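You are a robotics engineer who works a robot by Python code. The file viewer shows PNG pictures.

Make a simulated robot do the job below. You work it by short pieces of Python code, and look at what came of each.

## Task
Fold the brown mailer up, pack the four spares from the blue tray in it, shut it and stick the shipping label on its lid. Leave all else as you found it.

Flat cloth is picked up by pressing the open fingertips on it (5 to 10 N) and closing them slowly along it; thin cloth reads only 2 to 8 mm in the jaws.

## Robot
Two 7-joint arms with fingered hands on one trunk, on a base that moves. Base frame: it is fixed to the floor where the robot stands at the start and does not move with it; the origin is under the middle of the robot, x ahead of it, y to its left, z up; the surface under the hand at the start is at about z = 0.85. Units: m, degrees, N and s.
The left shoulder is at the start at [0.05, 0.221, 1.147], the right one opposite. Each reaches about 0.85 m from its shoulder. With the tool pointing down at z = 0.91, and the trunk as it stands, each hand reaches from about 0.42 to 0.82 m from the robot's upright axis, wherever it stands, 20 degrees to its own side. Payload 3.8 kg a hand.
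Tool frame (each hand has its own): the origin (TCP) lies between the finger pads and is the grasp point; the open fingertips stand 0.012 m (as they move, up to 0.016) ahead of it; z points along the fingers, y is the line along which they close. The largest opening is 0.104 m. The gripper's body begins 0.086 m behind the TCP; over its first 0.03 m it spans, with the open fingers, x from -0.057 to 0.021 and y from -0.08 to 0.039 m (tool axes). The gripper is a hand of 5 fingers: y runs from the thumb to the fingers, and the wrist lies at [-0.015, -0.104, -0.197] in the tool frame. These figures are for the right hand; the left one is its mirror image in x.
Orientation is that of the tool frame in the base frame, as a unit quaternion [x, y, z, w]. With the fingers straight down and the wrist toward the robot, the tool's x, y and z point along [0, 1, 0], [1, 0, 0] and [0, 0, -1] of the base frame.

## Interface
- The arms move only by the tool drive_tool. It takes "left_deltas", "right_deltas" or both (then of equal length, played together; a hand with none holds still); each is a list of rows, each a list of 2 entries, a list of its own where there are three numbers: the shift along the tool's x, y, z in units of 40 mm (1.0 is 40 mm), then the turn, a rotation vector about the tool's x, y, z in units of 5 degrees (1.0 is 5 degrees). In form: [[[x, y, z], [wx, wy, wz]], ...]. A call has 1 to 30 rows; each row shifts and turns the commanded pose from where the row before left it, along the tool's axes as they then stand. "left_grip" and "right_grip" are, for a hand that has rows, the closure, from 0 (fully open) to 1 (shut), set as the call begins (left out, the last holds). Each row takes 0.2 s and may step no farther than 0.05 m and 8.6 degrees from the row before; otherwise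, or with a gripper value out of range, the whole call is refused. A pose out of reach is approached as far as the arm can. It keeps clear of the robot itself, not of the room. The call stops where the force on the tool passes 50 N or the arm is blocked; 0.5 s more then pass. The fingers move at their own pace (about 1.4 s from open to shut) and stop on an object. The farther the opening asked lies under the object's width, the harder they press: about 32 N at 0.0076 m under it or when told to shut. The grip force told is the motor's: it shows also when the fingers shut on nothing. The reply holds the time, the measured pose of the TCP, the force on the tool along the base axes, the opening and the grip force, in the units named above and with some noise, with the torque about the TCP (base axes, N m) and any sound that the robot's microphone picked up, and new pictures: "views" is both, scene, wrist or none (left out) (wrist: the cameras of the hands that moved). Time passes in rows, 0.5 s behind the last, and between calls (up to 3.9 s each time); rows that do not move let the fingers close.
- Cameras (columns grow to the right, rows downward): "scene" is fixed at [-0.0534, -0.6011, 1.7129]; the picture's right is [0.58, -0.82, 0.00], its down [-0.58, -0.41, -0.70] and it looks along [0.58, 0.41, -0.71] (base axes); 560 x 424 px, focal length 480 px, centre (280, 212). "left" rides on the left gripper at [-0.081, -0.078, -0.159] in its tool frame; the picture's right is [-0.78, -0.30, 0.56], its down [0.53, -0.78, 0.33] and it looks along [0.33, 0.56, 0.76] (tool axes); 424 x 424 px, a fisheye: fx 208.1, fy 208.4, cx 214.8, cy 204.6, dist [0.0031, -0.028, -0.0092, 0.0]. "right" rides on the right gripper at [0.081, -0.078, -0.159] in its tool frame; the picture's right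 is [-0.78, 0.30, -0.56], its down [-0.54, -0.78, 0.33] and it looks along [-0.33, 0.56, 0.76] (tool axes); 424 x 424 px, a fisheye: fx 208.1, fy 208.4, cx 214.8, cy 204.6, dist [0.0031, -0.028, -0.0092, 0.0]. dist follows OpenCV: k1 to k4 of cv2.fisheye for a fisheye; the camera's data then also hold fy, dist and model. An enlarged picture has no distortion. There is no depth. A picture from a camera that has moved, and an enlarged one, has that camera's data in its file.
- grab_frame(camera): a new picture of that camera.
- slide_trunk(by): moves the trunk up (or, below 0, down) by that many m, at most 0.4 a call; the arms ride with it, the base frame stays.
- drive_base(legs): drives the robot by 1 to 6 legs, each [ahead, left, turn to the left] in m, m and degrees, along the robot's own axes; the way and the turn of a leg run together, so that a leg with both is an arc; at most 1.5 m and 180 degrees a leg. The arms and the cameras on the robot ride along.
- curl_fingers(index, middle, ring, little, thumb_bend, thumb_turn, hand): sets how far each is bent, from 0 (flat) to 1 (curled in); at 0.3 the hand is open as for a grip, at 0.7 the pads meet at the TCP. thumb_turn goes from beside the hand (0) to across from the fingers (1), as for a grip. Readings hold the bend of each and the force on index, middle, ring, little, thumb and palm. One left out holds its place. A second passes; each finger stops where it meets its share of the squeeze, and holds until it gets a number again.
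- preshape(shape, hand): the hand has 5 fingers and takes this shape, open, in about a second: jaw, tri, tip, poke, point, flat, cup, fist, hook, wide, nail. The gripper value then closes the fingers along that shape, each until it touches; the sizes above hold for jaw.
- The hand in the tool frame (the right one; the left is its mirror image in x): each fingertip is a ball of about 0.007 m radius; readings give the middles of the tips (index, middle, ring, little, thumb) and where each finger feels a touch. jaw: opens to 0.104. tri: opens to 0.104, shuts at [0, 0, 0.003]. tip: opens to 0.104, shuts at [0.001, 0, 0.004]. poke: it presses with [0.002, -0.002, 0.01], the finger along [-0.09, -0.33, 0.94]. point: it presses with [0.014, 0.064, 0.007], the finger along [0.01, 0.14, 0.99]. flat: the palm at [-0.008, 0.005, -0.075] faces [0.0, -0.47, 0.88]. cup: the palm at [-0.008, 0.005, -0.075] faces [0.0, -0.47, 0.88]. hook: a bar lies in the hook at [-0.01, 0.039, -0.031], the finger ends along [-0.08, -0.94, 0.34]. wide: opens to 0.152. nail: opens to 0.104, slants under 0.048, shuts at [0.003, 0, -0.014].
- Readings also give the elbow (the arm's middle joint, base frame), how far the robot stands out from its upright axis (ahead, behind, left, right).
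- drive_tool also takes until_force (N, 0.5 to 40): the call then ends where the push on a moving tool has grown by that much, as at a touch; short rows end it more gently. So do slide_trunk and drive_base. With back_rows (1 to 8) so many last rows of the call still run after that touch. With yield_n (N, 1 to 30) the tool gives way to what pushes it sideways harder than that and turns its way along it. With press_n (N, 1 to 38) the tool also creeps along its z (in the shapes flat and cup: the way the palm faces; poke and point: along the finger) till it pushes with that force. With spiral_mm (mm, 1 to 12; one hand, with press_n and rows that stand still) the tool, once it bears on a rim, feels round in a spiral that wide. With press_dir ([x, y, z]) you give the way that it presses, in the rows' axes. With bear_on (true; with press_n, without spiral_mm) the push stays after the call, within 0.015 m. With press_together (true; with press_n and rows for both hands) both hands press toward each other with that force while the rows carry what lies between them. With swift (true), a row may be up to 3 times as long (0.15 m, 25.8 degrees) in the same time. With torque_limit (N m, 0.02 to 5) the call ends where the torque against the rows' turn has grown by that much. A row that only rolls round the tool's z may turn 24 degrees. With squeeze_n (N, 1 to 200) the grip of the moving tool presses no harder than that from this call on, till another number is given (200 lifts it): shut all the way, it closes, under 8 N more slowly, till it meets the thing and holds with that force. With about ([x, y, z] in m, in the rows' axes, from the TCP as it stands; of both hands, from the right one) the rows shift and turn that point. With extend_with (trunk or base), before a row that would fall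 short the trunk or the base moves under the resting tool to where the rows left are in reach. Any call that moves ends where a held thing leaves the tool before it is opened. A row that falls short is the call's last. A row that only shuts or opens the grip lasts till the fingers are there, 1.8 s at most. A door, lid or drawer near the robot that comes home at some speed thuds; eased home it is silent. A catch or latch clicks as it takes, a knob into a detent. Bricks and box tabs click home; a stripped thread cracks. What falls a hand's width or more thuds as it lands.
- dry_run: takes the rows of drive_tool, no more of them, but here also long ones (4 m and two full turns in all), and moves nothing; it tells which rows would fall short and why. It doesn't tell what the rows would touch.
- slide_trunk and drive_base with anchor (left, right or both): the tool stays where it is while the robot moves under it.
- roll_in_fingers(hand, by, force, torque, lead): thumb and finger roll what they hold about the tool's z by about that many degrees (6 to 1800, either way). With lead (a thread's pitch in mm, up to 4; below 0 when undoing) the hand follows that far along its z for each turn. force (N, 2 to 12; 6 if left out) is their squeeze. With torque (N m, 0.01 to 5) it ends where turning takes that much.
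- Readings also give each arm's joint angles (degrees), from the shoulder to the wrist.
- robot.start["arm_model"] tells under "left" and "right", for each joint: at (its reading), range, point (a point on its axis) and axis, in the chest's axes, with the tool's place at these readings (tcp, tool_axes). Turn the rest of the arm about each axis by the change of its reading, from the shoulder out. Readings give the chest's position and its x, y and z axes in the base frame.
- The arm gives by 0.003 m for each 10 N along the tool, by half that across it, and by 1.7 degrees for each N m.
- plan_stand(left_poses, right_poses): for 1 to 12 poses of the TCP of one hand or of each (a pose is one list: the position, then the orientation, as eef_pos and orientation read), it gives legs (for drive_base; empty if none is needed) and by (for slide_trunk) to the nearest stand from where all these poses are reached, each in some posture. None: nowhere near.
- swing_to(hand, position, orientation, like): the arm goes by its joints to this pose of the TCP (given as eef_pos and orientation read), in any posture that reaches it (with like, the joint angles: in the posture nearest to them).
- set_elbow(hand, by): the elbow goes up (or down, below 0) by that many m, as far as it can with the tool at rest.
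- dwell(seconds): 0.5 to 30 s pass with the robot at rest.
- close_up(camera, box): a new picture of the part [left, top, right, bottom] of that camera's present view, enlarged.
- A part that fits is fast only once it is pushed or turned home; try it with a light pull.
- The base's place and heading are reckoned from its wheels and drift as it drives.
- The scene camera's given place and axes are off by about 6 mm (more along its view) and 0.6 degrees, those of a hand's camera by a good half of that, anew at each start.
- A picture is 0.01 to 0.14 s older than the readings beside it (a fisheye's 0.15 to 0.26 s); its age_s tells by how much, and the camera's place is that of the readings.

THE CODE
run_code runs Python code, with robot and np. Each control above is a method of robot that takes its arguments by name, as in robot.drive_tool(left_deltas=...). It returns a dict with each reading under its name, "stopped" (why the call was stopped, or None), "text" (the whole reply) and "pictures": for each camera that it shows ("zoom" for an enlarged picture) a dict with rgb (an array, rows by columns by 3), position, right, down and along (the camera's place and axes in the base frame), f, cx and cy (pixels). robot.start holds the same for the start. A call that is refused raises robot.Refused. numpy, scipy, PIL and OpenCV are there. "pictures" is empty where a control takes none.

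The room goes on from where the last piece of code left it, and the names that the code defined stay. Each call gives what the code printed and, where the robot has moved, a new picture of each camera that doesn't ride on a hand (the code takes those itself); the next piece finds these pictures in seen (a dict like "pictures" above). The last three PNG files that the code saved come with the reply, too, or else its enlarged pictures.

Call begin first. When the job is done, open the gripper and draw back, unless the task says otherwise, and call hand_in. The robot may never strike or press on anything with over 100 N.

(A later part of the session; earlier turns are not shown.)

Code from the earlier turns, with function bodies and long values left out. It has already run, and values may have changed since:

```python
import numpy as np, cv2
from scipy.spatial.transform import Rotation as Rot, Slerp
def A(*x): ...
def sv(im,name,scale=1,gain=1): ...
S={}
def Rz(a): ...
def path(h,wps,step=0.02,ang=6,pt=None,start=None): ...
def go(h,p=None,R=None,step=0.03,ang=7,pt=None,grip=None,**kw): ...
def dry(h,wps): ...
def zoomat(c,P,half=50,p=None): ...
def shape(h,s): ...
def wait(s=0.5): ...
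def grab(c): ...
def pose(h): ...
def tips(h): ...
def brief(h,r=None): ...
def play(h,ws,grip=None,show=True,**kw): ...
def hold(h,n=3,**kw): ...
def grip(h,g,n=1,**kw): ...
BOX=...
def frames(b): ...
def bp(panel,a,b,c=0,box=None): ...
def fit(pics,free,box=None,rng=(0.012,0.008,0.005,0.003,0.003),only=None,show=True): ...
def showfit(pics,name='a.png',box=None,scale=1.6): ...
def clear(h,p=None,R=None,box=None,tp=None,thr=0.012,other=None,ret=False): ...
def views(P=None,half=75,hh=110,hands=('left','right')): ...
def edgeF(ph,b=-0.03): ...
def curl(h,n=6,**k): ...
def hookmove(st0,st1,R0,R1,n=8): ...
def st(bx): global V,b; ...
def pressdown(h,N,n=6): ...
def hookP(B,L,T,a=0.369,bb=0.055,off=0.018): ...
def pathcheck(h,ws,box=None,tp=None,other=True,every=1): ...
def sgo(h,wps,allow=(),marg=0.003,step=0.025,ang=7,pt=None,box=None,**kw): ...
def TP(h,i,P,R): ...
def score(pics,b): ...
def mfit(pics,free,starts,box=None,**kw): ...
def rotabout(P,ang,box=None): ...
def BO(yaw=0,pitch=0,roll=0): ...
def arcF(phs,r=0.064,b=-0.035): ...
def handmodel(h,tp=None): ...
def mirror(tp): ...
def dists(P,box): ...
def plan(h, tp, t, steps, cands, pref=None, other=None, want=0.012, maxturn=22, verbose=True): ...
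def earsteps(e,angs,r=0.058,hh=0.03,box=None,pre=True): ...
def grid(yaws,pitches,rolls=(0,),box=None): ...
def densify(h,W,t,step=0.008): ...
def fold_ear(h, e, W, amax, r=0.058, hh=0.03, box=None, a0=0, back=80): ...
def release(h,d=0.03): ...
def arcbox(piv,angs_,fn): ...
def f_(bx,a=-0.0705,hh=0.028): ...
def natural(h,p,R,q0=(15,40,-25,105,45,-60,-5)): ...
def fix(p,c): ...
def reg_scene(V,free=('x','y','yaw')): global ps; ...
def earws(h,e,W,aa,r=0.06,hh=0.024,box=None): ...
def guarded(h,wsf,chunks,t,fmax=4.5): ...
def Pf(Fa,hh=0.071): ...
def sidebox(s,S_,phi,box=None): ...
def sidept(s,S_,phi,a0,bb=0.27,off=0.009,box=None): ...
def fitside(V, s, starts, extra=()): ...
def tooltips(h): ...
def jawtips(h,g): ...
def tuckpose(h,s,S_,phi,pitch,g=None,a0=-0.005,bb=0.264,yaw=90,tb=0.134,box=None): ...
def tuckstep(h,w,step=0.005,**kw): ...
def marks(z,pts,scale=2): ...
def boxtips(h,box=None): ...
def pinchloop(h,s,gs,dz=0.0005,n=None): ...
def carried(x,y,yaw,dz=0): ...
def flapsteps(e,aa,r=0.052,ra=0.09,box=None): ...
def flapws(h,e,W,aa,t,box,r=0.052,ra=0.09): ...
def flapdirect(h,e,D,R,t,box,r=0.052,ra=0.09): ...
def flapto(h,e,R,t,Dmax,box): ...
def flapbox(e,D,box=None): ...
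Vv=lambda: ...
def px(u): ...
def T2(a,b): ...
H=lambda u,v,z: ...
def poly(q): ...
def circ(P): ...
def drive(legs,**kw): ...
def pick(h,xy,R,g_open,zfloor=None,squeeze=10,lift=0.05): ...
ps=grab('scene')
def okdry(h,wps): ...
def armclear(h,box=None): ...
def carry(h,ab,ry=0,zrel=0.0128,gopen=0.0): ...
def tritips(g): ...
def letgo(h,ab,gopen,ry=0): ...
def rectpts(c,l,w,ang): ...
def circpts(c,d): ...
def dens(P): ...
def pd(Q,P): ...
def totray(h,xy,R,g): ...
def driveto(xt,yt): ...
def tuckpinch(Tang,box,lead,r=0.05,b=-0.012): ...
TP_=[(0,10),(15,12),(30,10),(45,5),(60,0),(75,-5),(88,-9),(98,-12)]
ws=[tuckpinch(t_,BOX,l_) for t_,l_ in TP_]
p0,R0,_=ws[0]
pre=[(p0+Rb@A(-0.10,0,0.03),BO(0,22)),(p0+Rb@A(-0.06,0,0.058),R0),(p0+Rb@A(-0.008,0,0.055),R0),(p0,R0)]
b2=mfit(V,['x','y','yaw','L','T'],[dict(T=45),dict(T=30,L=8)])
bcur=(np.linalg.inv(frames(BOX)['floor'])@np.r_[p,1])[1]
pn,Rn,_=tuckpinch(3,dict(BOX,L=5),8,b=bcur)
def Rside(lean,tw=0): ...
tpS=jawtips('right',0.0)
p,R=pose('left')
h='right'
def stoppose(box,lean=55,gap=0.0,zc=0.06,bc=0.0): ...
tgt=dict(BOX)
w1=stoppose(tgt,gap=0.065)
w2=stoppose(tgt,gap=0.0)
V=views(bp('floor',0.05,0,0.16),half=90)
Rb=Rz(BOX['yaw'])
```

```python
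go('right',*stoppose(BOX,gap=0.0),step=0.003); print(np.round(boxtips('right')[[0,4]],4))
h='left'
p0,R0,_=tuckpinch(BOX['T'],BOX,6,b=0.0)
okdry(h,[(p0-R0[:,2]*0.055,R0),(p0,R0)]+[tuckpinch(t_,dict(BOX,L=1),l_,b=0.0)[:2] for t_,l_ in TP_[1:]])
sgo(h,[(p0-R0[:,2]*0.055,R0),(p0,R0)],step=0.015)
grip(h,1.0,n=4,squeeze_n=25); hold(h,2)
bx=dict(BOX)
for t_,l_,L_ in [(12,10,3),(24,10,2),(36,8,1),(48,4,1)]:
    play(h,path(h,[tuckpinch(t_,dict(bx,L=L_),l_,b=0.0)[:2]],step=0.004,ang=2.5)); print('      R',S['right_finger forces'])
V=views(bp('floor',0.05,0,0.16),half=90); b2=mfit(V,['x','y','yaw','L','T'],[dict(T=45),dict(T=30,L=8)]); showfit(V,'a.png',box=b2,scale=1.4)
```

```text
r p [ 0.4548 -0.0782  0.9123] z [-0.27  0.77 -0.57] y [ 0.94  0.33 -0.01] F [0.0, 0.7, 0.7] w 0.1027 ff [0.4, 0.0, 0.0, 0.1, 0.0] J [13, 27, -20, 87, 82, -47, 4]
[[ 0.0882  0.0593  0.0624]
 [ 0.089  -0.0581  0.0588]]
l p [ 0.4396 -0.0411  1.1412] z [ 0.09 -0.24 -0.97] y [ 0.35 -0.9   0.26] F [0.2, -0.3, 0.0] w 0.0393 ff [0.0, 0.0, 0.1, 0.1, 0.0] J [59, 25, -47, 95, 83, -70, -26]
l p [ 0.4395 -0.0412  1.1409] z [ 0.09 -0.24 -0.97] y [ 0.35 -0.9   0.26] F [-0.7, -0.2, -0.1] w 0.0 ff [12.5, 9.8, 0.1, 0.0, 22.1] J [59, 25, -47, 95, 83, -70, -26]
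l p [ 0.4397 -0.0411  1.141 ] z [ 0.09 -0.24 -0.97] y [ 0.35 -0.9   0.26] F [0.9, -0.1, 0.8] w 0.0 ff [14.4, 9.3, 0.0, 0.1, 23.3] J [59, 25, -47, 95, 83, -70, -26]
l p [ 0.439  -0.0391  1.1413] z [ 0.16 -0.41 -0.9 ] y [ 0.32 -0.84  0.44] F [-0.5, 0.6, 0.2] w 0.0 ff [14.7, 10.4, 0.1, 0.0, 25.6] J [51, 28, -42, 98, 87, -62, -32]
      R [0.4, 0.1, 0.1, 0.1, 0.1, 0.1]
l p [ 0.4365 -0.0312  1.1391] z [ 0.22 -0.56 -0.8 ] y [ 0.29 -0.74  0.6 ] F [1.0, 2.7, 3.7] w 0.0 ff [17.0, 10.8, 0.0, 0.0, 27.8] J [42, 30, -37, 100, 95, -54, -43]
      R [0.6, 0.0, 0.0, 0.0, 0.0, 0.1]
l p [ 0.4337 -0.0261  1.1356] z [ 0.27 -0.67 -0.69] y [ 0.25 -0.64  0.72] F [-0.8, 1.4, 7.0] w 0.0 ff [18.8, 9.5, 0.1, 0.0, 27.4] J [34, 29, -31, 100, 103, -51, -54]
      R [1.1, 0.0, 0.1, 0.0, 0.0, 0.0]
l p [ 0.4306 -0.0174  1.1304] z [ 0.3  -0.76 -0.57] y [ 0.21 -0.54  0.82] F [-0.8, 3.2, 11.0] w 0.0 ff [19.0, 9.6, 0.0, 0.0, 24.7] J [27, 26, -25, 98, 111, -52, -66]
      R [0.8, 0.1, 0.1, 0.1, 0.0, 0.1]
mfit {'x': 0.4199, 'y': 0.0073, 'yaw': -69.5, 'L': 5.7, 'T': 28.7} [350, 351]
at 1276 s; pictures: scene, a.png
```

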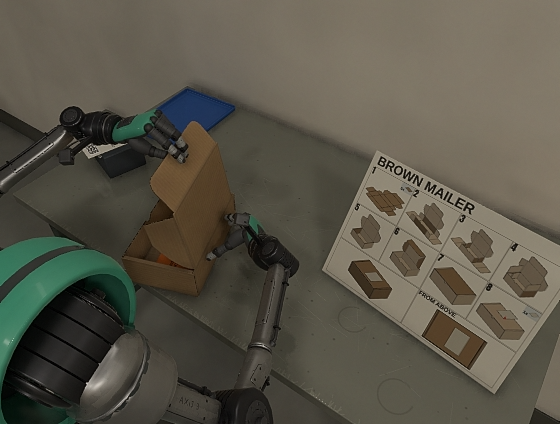

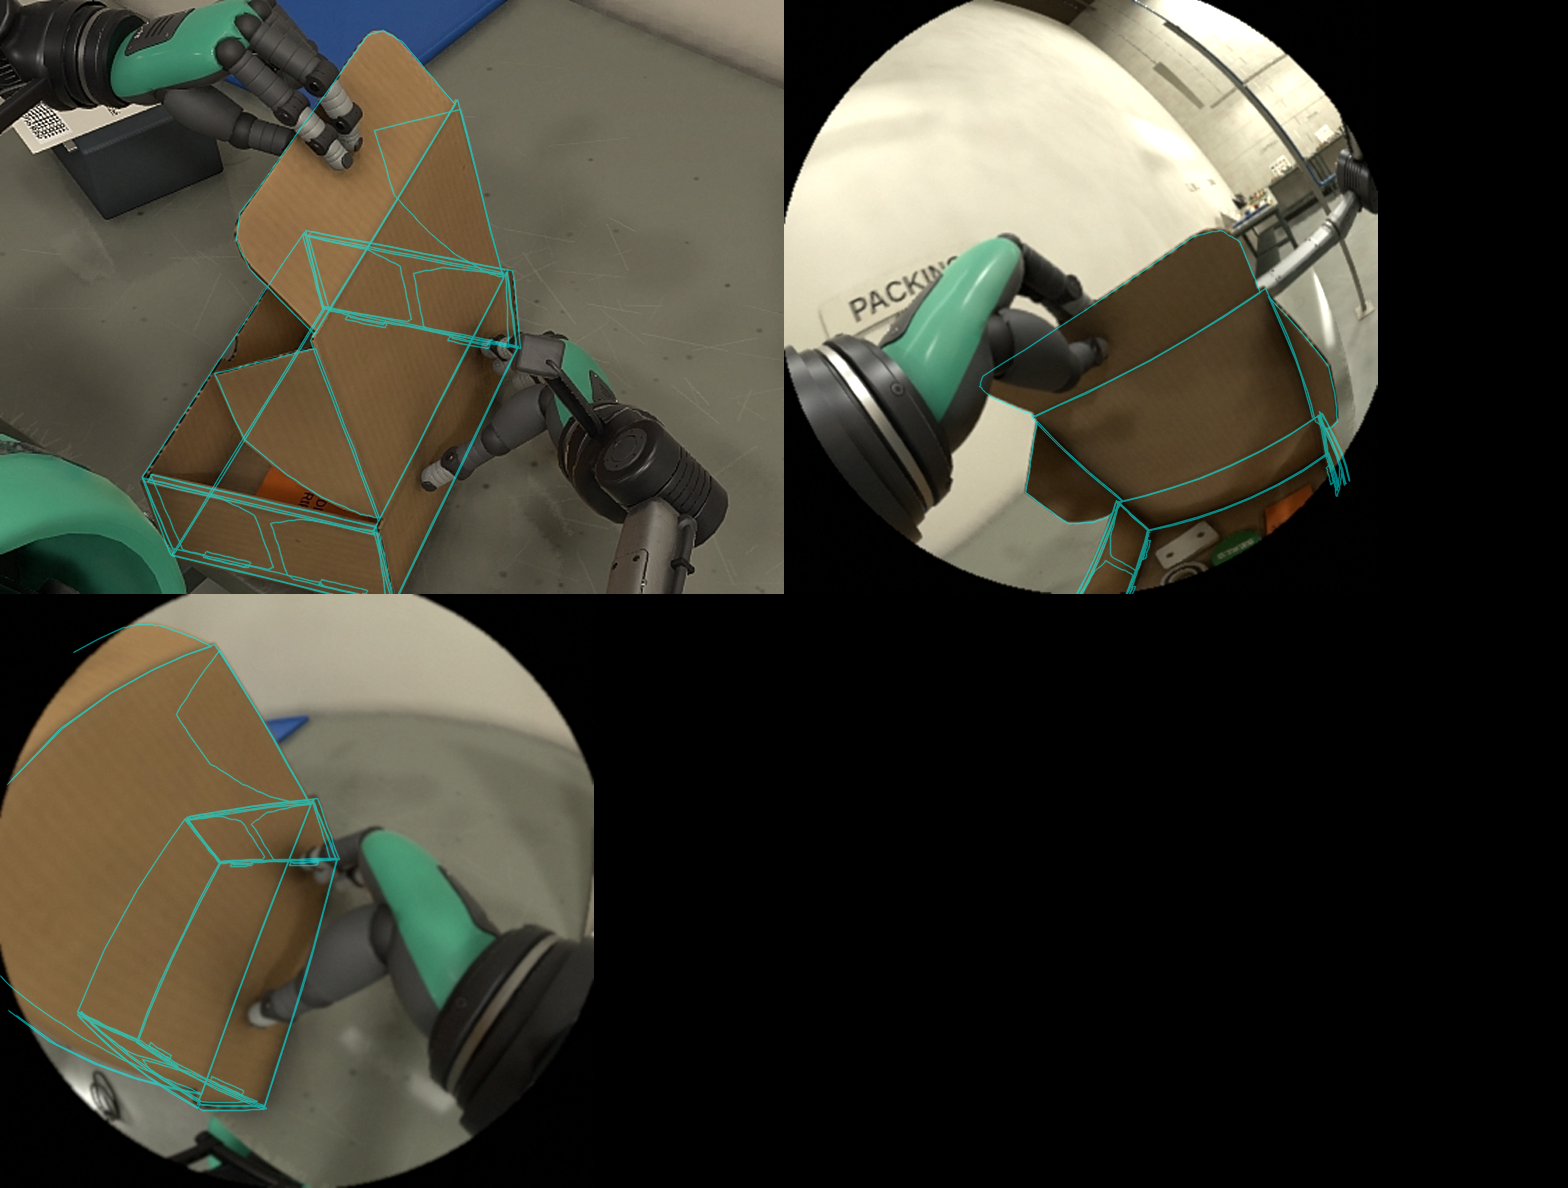

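```python
def intuck(h,box): 
    Ti=np.linalg.inv(frames(box)['T']); Q=(Ti[:3,:3]@tips(h)[[0,1,4]].T).T+Ti[:3,3]; Q[:,0]-=0.319; return np.round(Q,4)
print(intuck(h,b2))
for t_,l_,L_ in [(58,-1,1),(68,-5,1)]:
    play(h,path(h,[tuckpinch(t_,dict(bx,L=L_),l_,b=0.0)[:2]],step=0.004,ang=2.5)); print('      R',S['right_finger forces'])
V=views(bp('floor',0.05,0,0.16),half=90); b2=mfit(V,['x','y','yaw','L','T'],[dict(T=65),dict(T=50,L=6)]); showfit(V,'a.png',box=b2,scale=1.4); print(intuck(h,b2))
```

```text
[[ 0.0489 -0.0073 -0.0059]
 [ 0.0513  0.0095 -0.0058]
 [ 0.0487  0.0017  0.0063]]
  !! off by [-0.0006  0.0038  0.0073] 0.7
l p [ 0.4288 -0.0121  1.1236] z [ 0.32 -0.81 -0.5 ] y [ 0.18 -0.47  0.87] F [0.9, 4.0, 10.8] w 0.0 ff [17.5, 11.5, 0.1, 0.1, 22.5] J [24, 23, -22, 96, 116, -54, -73]
      R [0.9, 0.0, 0.0, 0.0, 0.1, 0.1]
l p [ 0.4296 -0.0121  1.1058] z [ 0.33 -0.85 -0.41] y [ 0.15 -0.38  0.91] F [0.9, 2.9, 8.9] w 0.0 ff [21.1, 9.2, 0.1, 0.1, 22.4] J [20, 18, -20, 92, 120, -57, -82]
      R [1.2, 0.0, 0.0, 0.1, 0.0, 0.1]
mfit {'x': 0.4198, 'y': 0.0069, 'yaw': -69.5, 'L': 1.3, 'T': 70.9} [356, 360]
[[ 0.0467 -0.0061 -0.0056]
 [ 0.0487  0.0086 -0.0065]
 [ 0.0509  0.0016  0.0055]]
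at 1280 s; pictures: scene, a.png
```

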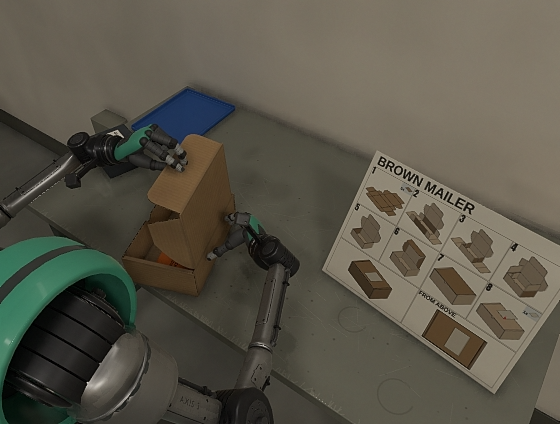

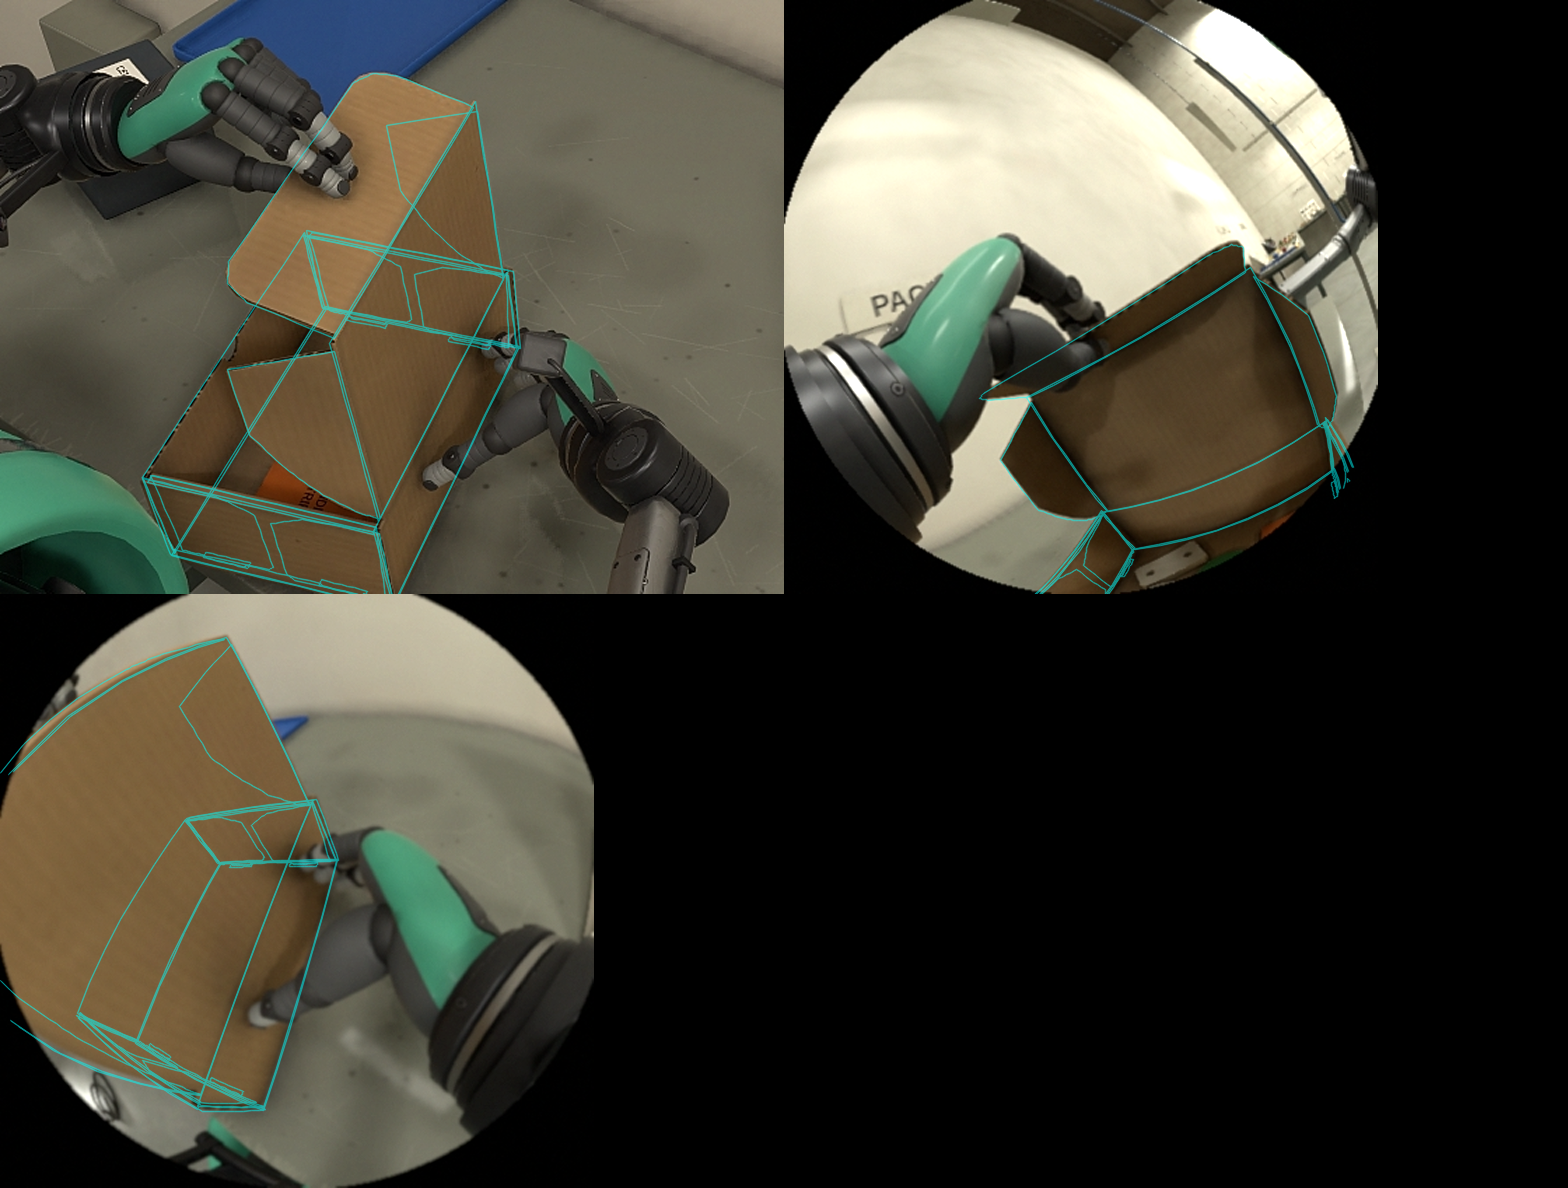

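```python
wl=[tuckpinch(t_,dict(bx,L=2),l_,b=0.0,r=0.049)[:2] for t_,l_ in [(80,-2),(90,-3),(99,-5)]]
okdry(h,wl)
for w in wl: play(h,path(h,[w],step=0.004,ang=2.5))
V=views(bp('floor',0.05,0,0.16),half=90); b2=mfit(V,['x','y','yaw','L','T'],[dict(T=100)]); print(intuck(h,b2),S['left_elbow'])
wl=[tuckpinch(t_,dict(bx,L=3),l_,b=0.0,r=0.049)[:2] for t_,l_ in [(85,0),(72,0),(62,0)]]
for w in wl: play(h,path(h,[w],step=0.005,ang=3))
p,R=pose(h); tuckstep(h,(p,R,0.8),squeeze_n=200); tuckstep(h,(p,R,0.6))
go(h,p-R[:,2]*0.07,R,step=0.012); wait()
V=views(bp('floor',0.05,0,0.16),half=90); BOX.update(mfit(V,['x','y','yaw','L','T','B','DL','DR','F'],[dict(T=62,L=3),dict(T=70,L=3)])); Rb=Rz(BOX['yaw']); showfit(V,'a.png',scale=1.4)
```

```text
l p [ 0.4272 -0.0108  1.0912] z [ 0.36 -0.92 -0.15] y [ 0.06 -0.14  0.99] F [1.0, 1.1, 6.5] w 0.0 ff [21.4, 8.3, 0.0, 0.0, 23.1] J [17, 8, -13, 80, 131, -68, -98]
l p [ 0.4265 -0.0114  1.0825] z [ 0.36 -0.93  0.01] y [0.   0.01 1.  ] F [-1.8, 2.1, 8.2] w 0.0 ff [22.6, 9.2, 0.0, 0.1, 23.6] J [18, 4, -11, 71, 137, -76, -106]
l p [ 0.4275 -0.0114  1.0758] z [ 0.36 -0.92  0.14] y [-0.05  0.13  0.99] F [1.0, 2.6, 8.6] w 0.0 ff [23.4, 10.1, 0.0, 0.1, 24.2] J [20, 0, -9, 61, 141, -83, -111]
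mfit {'x': 0.419, 'y': 0.0081, 'yaw': -68.8, 'L': 2.3, 'T': 106.6} [306]
[[ 0.0441 -0.0065 -0.0071]
 [ 0.0447  0.0121 -0.0092]
 [ 0.048   0.0019  0.0036]] [0.0557, 0.1566, 1.0343]
l p [ 0.4255 -0.0077  1.0834] z [ 0.36 -0.93 -0.  ] y [ 0. -0.  1.] F [0.5, 0.8, 4.9] w 0.0 ff [20.7, 7.9, 0.0, 0.0, 23.8] J [17, 4, -11, 72, 136, -75, -105]
l p [ 0.4251 -0.0093  1.0973] z [ 0.34 -0.91 -0.23] y [ 0.09 -0.22  0.97] F [-0.1, 1.1, 3.5] w 0.0 ff [19.7, 8.0, 0.1, 0.0, 24.1] J [17, 12, -15, 84, 128, -64, -94]
l p [ 0.4263 -0.0118  1.1048] z [ 0.33 -0.86 -0.4 ] y [ 0.15 -0.37  0.92] F [-1.1, 0.4, 3.0] w 0.0 ff [19.6, 8.6, 0.0, 0.0, 25.0] J [20, 18, -19, 92, 121, -58, -83]
  !! off by [ 0.0016 -0.0043 -0.0076] 0.5
l p [ 0.4285 -0.0136  1.1029] z [ 0.33 -0.85 -0.41] y [ 0.15 -0.38  0.91] F [0.4, 0.1, -0.2] w 0.0197 ff [0.0, 0.0, 0.1, 0.0, 0.0] J [20, 18, -19, 91, 121, -58, -83]
l p [ 0.4252 -0.0081  1.1095] z [ 0.33 -0.86 -0.4 ] y [ 0.14 -0.37  0.92] F [0.5, -0.5, 1.3] w 0.0402 ff [0.1, 0.0, 0.0, 0.0, 0.0] J [19, 19, -18, 92, 121, -58, -82]
l p [0.4031 0.0517 1.1393] z [ 0.33 -0.86 -0.4 ] y [ 0.14 -0.37  0.92] F [-0.6, -0.3, 0.3] w 0.0403 ff [0.0, 0.1, 0.1, 0.0, 0.1] J [17, 26, -12, 98, 126, -61, -78]
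mfit {'x': 0.4187, 'y': 0.0089, 'yaw': -68.5, 'L': 2.3, 'T': 70.8, 'B': 90.8, 'DL': 89.0, 'DR': 84.5, 'F': 88.2} [390, 391]
at 1295 s; pictures: scene, a.png
```

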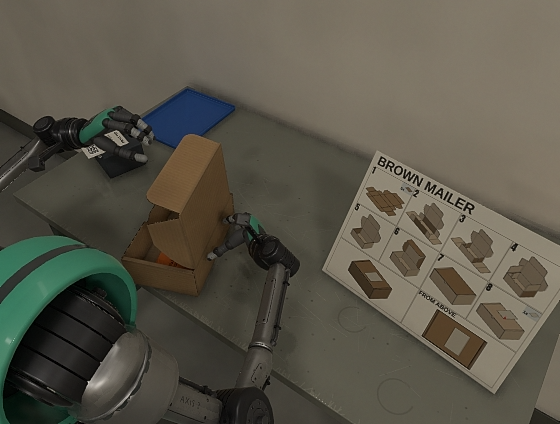

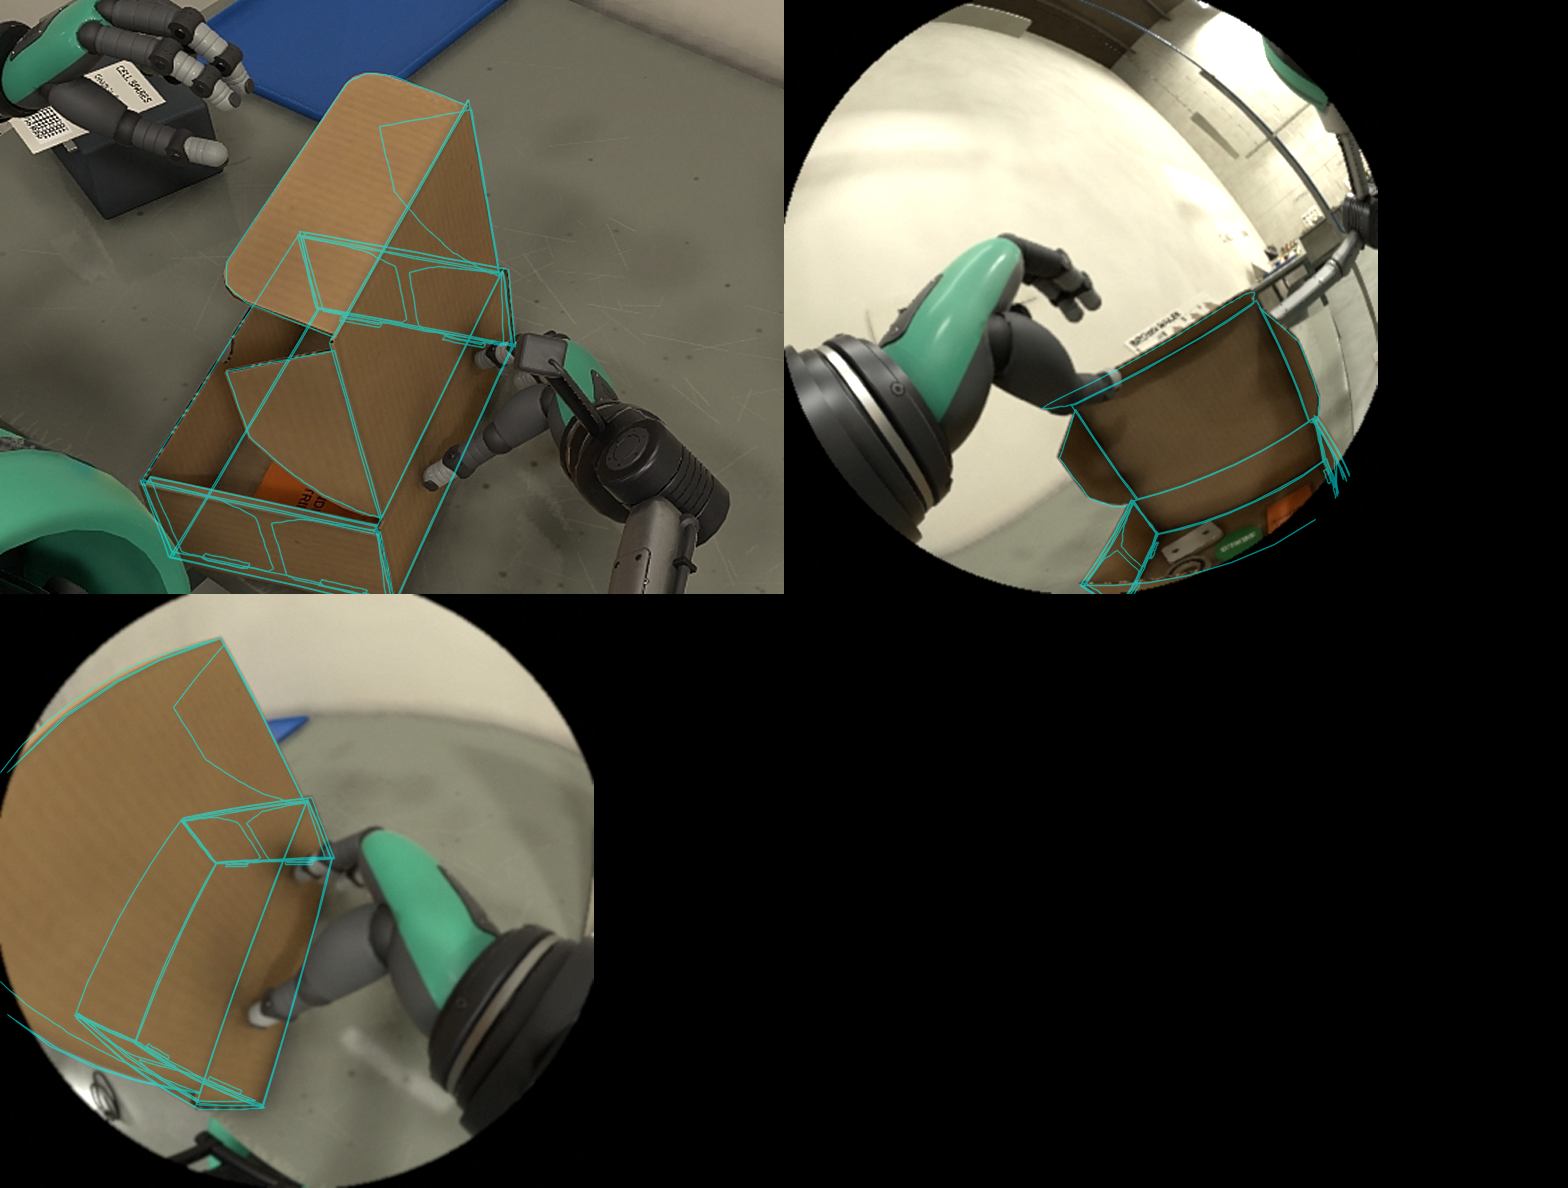

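```python
def lidbox(lam,T=None,box=None,B=91.8):
    bx=dict(BOX if box is None else box); bx['B']=B; bx['L']=180-B-lam
    if T is not None: bx['T']=T
    if lam<65: bx['DL']=max(bx['DL'],88.5); bx['DR']=max(bx['DR'],88.5)
    return bx
tpL=jawtips('left',0.0)
def frontstop(box,lean=65,gap=0.0,zc=0.05):
    z=A(np.sin(np.radians(lean)),0,-np.cos(np.radians(lean))); y=A(0,1,0); Rl=np.c_[np.cross(y,z),y,z]
    T_=(Rl@tpL.T).T; tw=np.degrees(np.arctan2(T_[0,0]-T_[4,0],T_[0,1]-T_[4,1])); Rl=Rz(tw)@Rl; T_=(Rl@tpL.T).T
    aw=-0.0815-zc*np.cos(np.radians(box['F']))
    return bp('floor',aw-0.007-T_[0,0]-gap,0,zc,box),Rz(box['yaw'])@Rl
tpT=tritips(0.0)*A(-1,1,1)
def lidpush(lam,r,lean,gap=0.0):
    bx=lidbox(lam); n=A(np.sin(np.radians(lam)),0,np.cos(np.radians(lam)))
    z=A(-np.sin(np.radians(lean)),0,-np.cos(np.radians(lean))); y=A(0,1,0); Rl=np.c_[np.cross(y,z),y,z]
    T_=(Rl@tpT.T).T; d=T_@n; e=min(d[0],d[1])-d[4]
    ax=np.cross(A(0,1,0),n); Rl=Rot.from_rotvec(ax*(-e/0.118)).as_matrix()@Rl; T_=(Rl@tpT.T).T; d=T_@n
    P=bp('L',0.161+r,0,-0.009-gap,bx)-Rb@n*min(d[0],d[1],d[4])
    return P,Rb@Rl,bx,np.round(d[[0,1,4]],4)
C1=[(88,0.145,65),(75,0.14,62),(62,0.125,56),(50,0.105,50),(42,0.092,47),(35,0.082,45)]
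fs=frontstop(BOX)
for c_ in C1:
    P,R,bx_,d=lidpush(*c_); print(c_,np.round(P,3),d,clear('right',P,R,box=bx_,tp=tpT,thr=0.01),'|| left',clear('left',*fs,box=bx_,tp=tpL,thr=0.02))
print(dry('right',[lidpush(88,0.145,65,gap=0.03)[:2]]+[lidpush(*c_)[:2] for c_ in C1]).split('\n')[0])
wl=[(bp('floor',-0.17,0,0.22),BO(0,45)),(frontstop(BOX,gap=0.06)[0]+A(0,0,0.06),fs[1]),frontstop(BOX,gap=0.02),fs]
print(dry('left',wl).split('\n')[0])
```

```text
(88, 0.145, 65) [ 0.45  -0.071  1.077] [-0.005   0.0023 -0.005 ] L:th3 -1,idx3 0,mid3 7 | T:idx3 2,th3 8 || left table:lit3 12,lit2 19 | F:th3 0,idx3 0,mid3 7,idx2 15
(75, 0.14, 62) [ 0.438 -0.041  1.07 ] [-0.0044 -0.0001 -0.0045] L:th3 -1,idx3 0,mid3 4 | T:idx3 5 || left table:lit3 12,lit2 19 | F:th3 0,idx3 0,mid3 7,idx2 15
(62, 0.125, 56) [ 0.43  -0.019  1.048] [-0.004  -0.0018 -0.004 ] L:th3 0,idx3 0,mid3 2 || left table:lit3 12,lit2 19 | F:th3 0,idx3 0,mid3 7,idx2 15
(50, 0.105, 50) [ 0.426 -0.009  1.02 ] [-0.0035 -0.0032 -0.0035] L:th3 0,idx3 0,mid3 0 || left table:lit3 12,lit2 19 | F:th3 0,idx3 0,mid3 7,idx2 15
(42, 0.092, 47) [ 0.425 -0.007  1.002] [-0.0025 -0.0037 -0.0037] L:th3 -1,mid3 0,idx3 1 || left table:lit3 12,lit2 19 | F:th3 0,idx3 0,mid3 7,idx2 15
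(35, 0.082, 45) [ 0.425 -0.008  0.989] [-0.0013 -0.0041 -0.0041] L:th3 0,mid3 0,idx3 3 || left table:lit3 12,lit2 19 | F:th3 0,idx3 0,mid3 7,idx2 15
every row is in reach
every row is in reach
at 1295 s; pictures: scene
```

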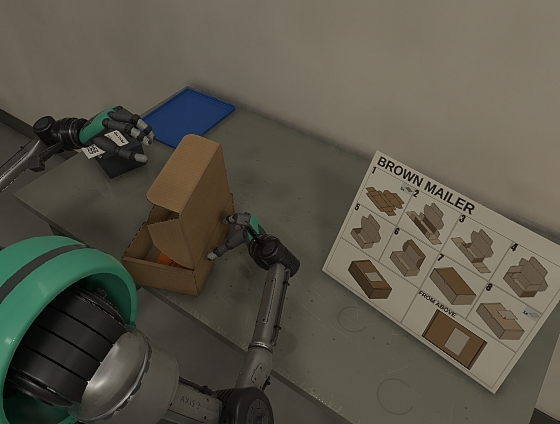

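```python
V=views()
showfit(V,'a.png')
sv(grab('scene')['rgb'],'b.png',2,1.3)
brief('left'); brief('right')
```

```text
l p [0.4036 0.0515 1.1392] z [ 0.33 -0.86 -0.4 ] y [ 0.14 -0.37  0.92] F [-0.4, -0.9, -0.4] w 0.0403 ff [0.0, 0.0, 0.0, 0.0, 0.0] J [17, 26, -12, 98, 126, -61, -78]
r p [ 0.4535 -0.0784  0.9127] z [-0.27  0.77 -0.57] y [ 0.95  0.33 -0.01] F [0.9, -0.9, 0.7] w 0.1015 ff [0.9, 0.1, 0.0, 0.0, 0.0] J [13, 27, -20, 87, 82, -47, 4]
at 1295 s; pictures: a.png, b.png
```

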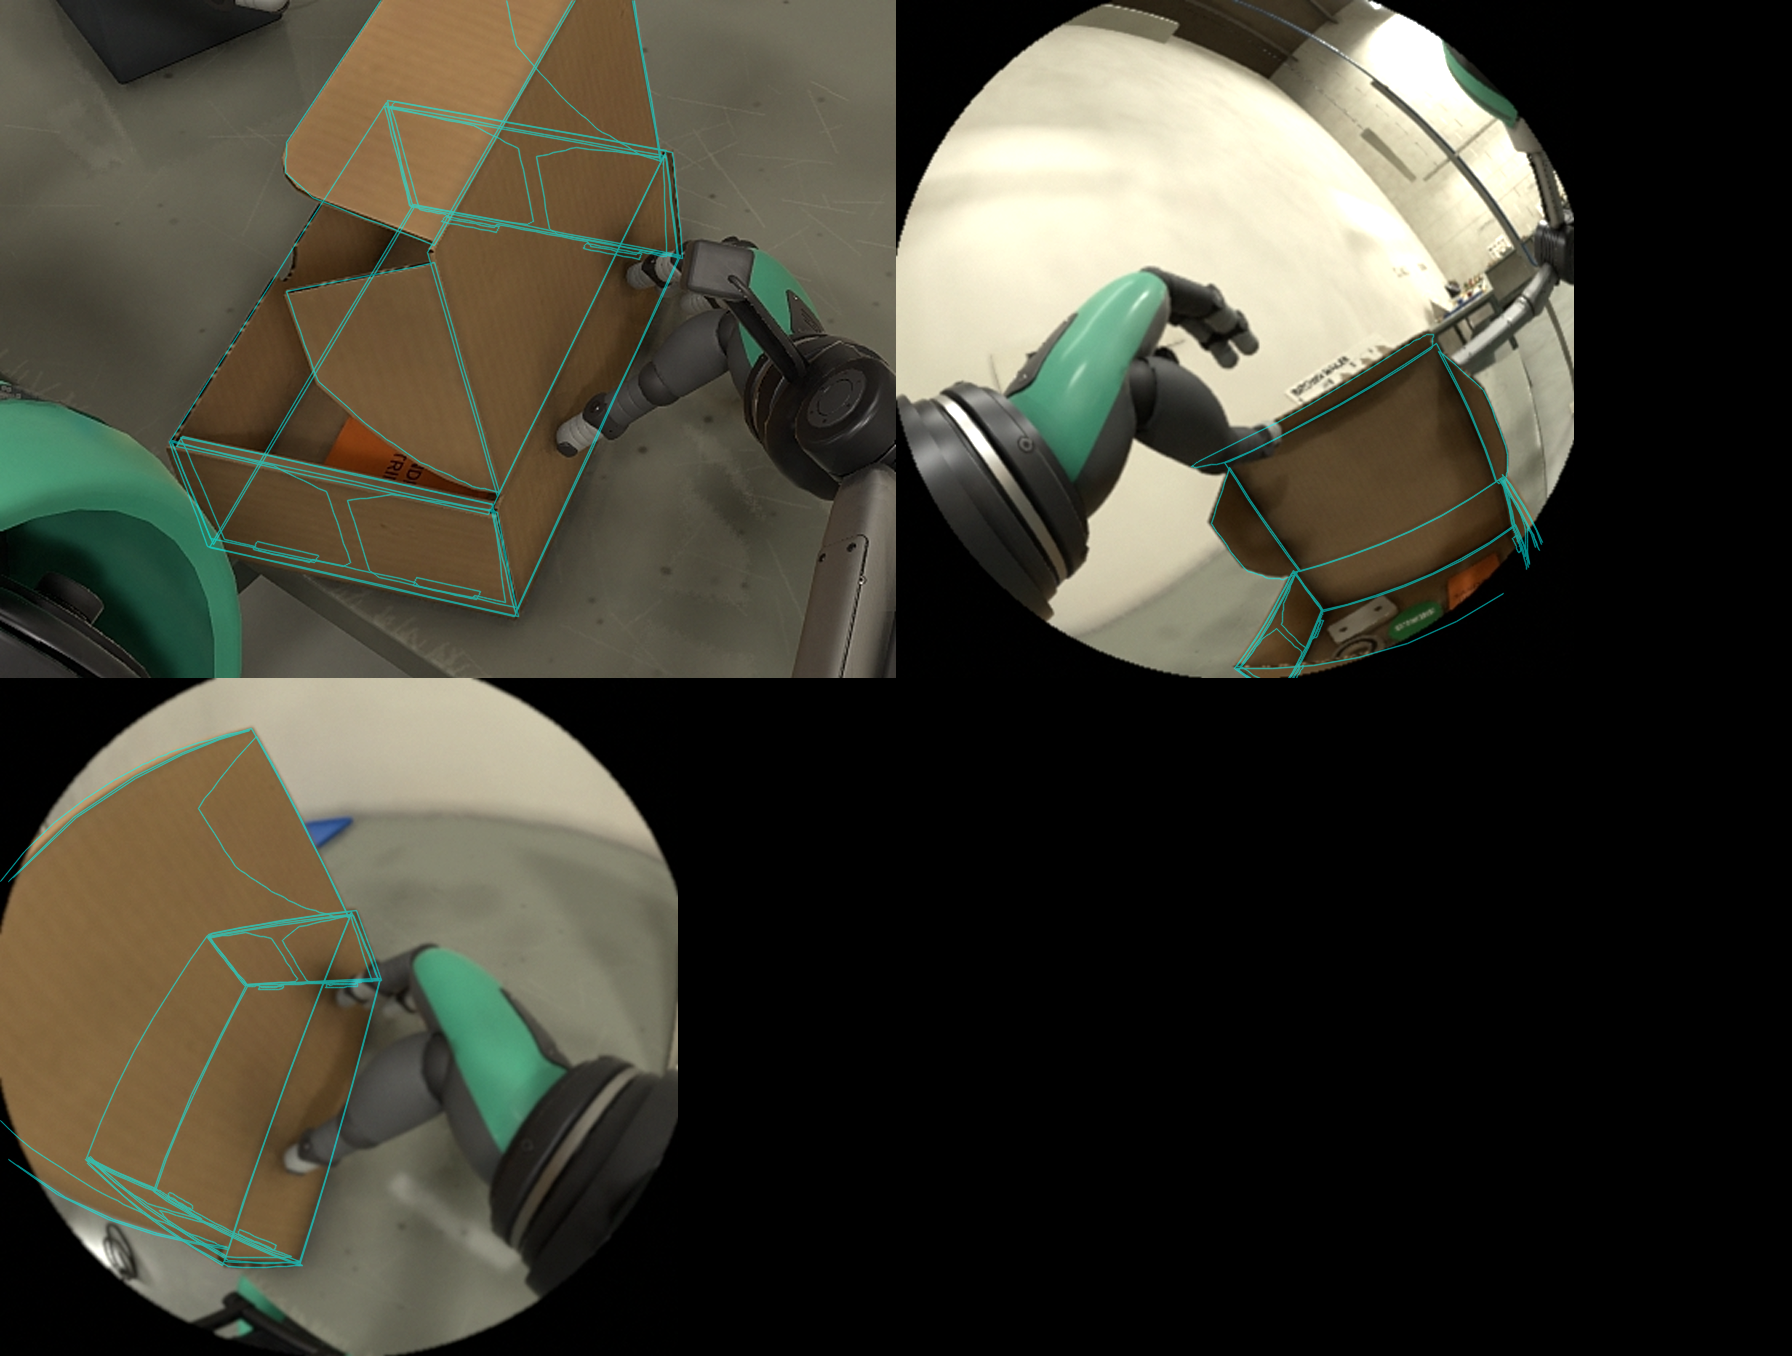

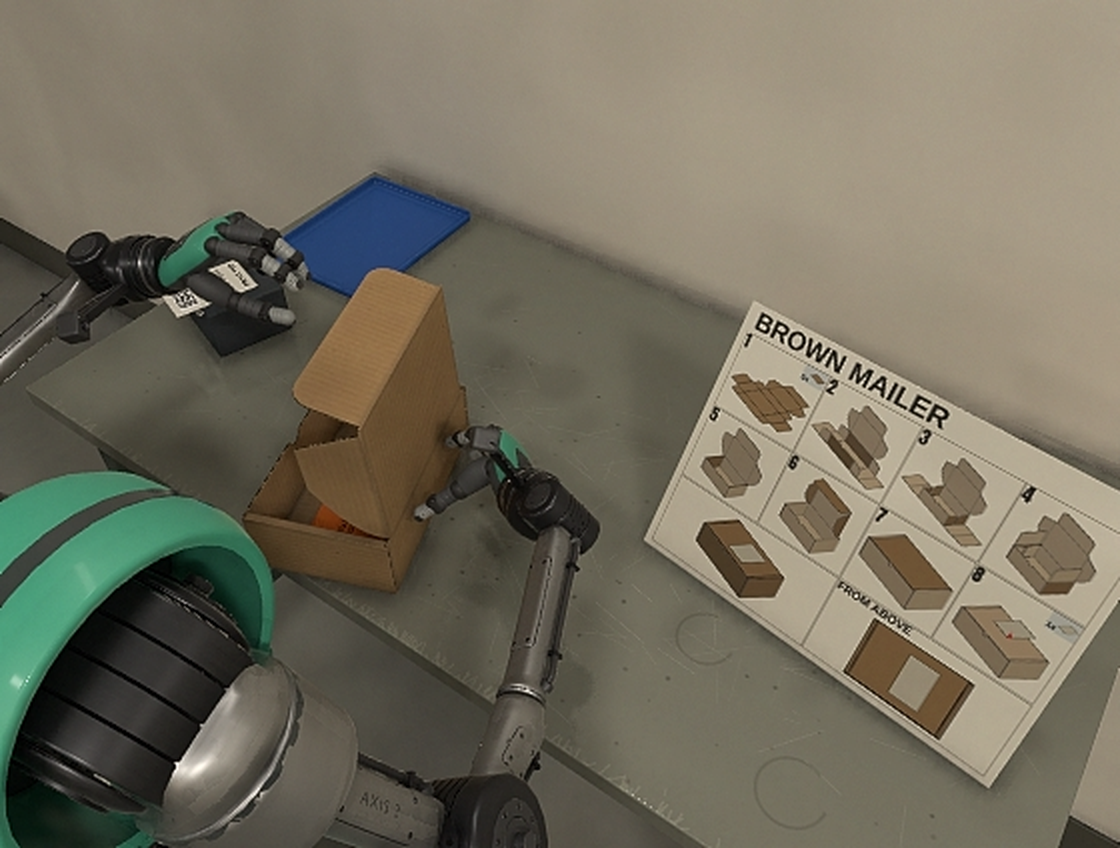

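```python
okdry('left',wl)
p,R=pose('left')
sgo('left',[(p-0.05*R[:,2],R),wl[0]])
shape('left','jaw'); grip('left',0.0,2,squeeze_n=200)
print(tips('left').round(4)); print(np.round(tpL,4))
sgo('left',wl[1:3])
V=views()
b_=fit(V,('x','y','yaw','F','B','L','T','DR','DL'))
print(b_)
showfit(V,'a.png',b_)
```

```text
l p [0.3568 0.1695 1.0739] z [ 0.26 -0.66 -0.71] y [ 0.26 -0.66  0.71] F [-0.2, 0.6, 0.4] w 0.0403 ff [0.1, 0.0, 0.1, 0.0, 0.1] J [11, 44, -6, 98, 123, -71, -75]
l p [0.3573 0.169  1.0725] z [ 0.25 -0.66 -0.71] y [ 0.26 -0.66  0.71] F [0.2, 0.4, -0.6] w 0.0988 ff [0.0, 0.0, 0.0, 0.0, 0.0] J [11, 44, -6, 98, 123, -71, -75]
[[0.3667 0.1273 1.1111]
 [0.3841 0.1312 1.1111]
 [0.398  0.1403 1.1144]
 [0.4072 0.1603 1.1246]
 [0.3426 0.2076 1.0298]]
[[-0.006   0.059   0.004 ]
 [ 0.011   0.059   0.004 ]
 [ 0.0275  0.0595  0.    ]
 [ 0.043   0.061  -0.012 ]
 [ 0.     -0.06    0.003 ]]
l p [0.3756 0.1156 0.903 ] z [ 0.35 -0.84 -0.42] y [ 0.92  0.39 -0.  ] F [-0.2, 0.2, 0.0] w 0.0988 ff [0.0, 0.0, 0.1, 0.0, 0.0] J [1, 51, -38, 103, 112, -2, 2]
fit {'x': 0.4187, 'y': 0.0094, 'yaw': -68.4, 'F': 89.8, 'B': 90.8, 'L': 2.3, 'T': 73.2, 'DR': 84.1, 'DL': 86.5} n 1741 med 0.63
{'x': 0.41868997606526903, 'y': 0.009425505426217392, 'yaw': -68.37694812969433, 'z': 0.8525, 'pitch': 0, 'roll': 0, 'F': 89.84961793712984, 'B': 90.77621596194685, 'L': 2.3219267191836925, 'T': 73.15726095441552, 'FL': 90, 'FR': 90, 'BL': 90, 'BR': 90, 'SL': 90, 'SR': 90, 'PL': 90, 'PR': 90.0, 'IL': 90, 'IR': 90.0, 'DL': 86.51045916370043, 'DR': 84.06703643949639}
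at 1302 s; pictures: scene, a.png
```

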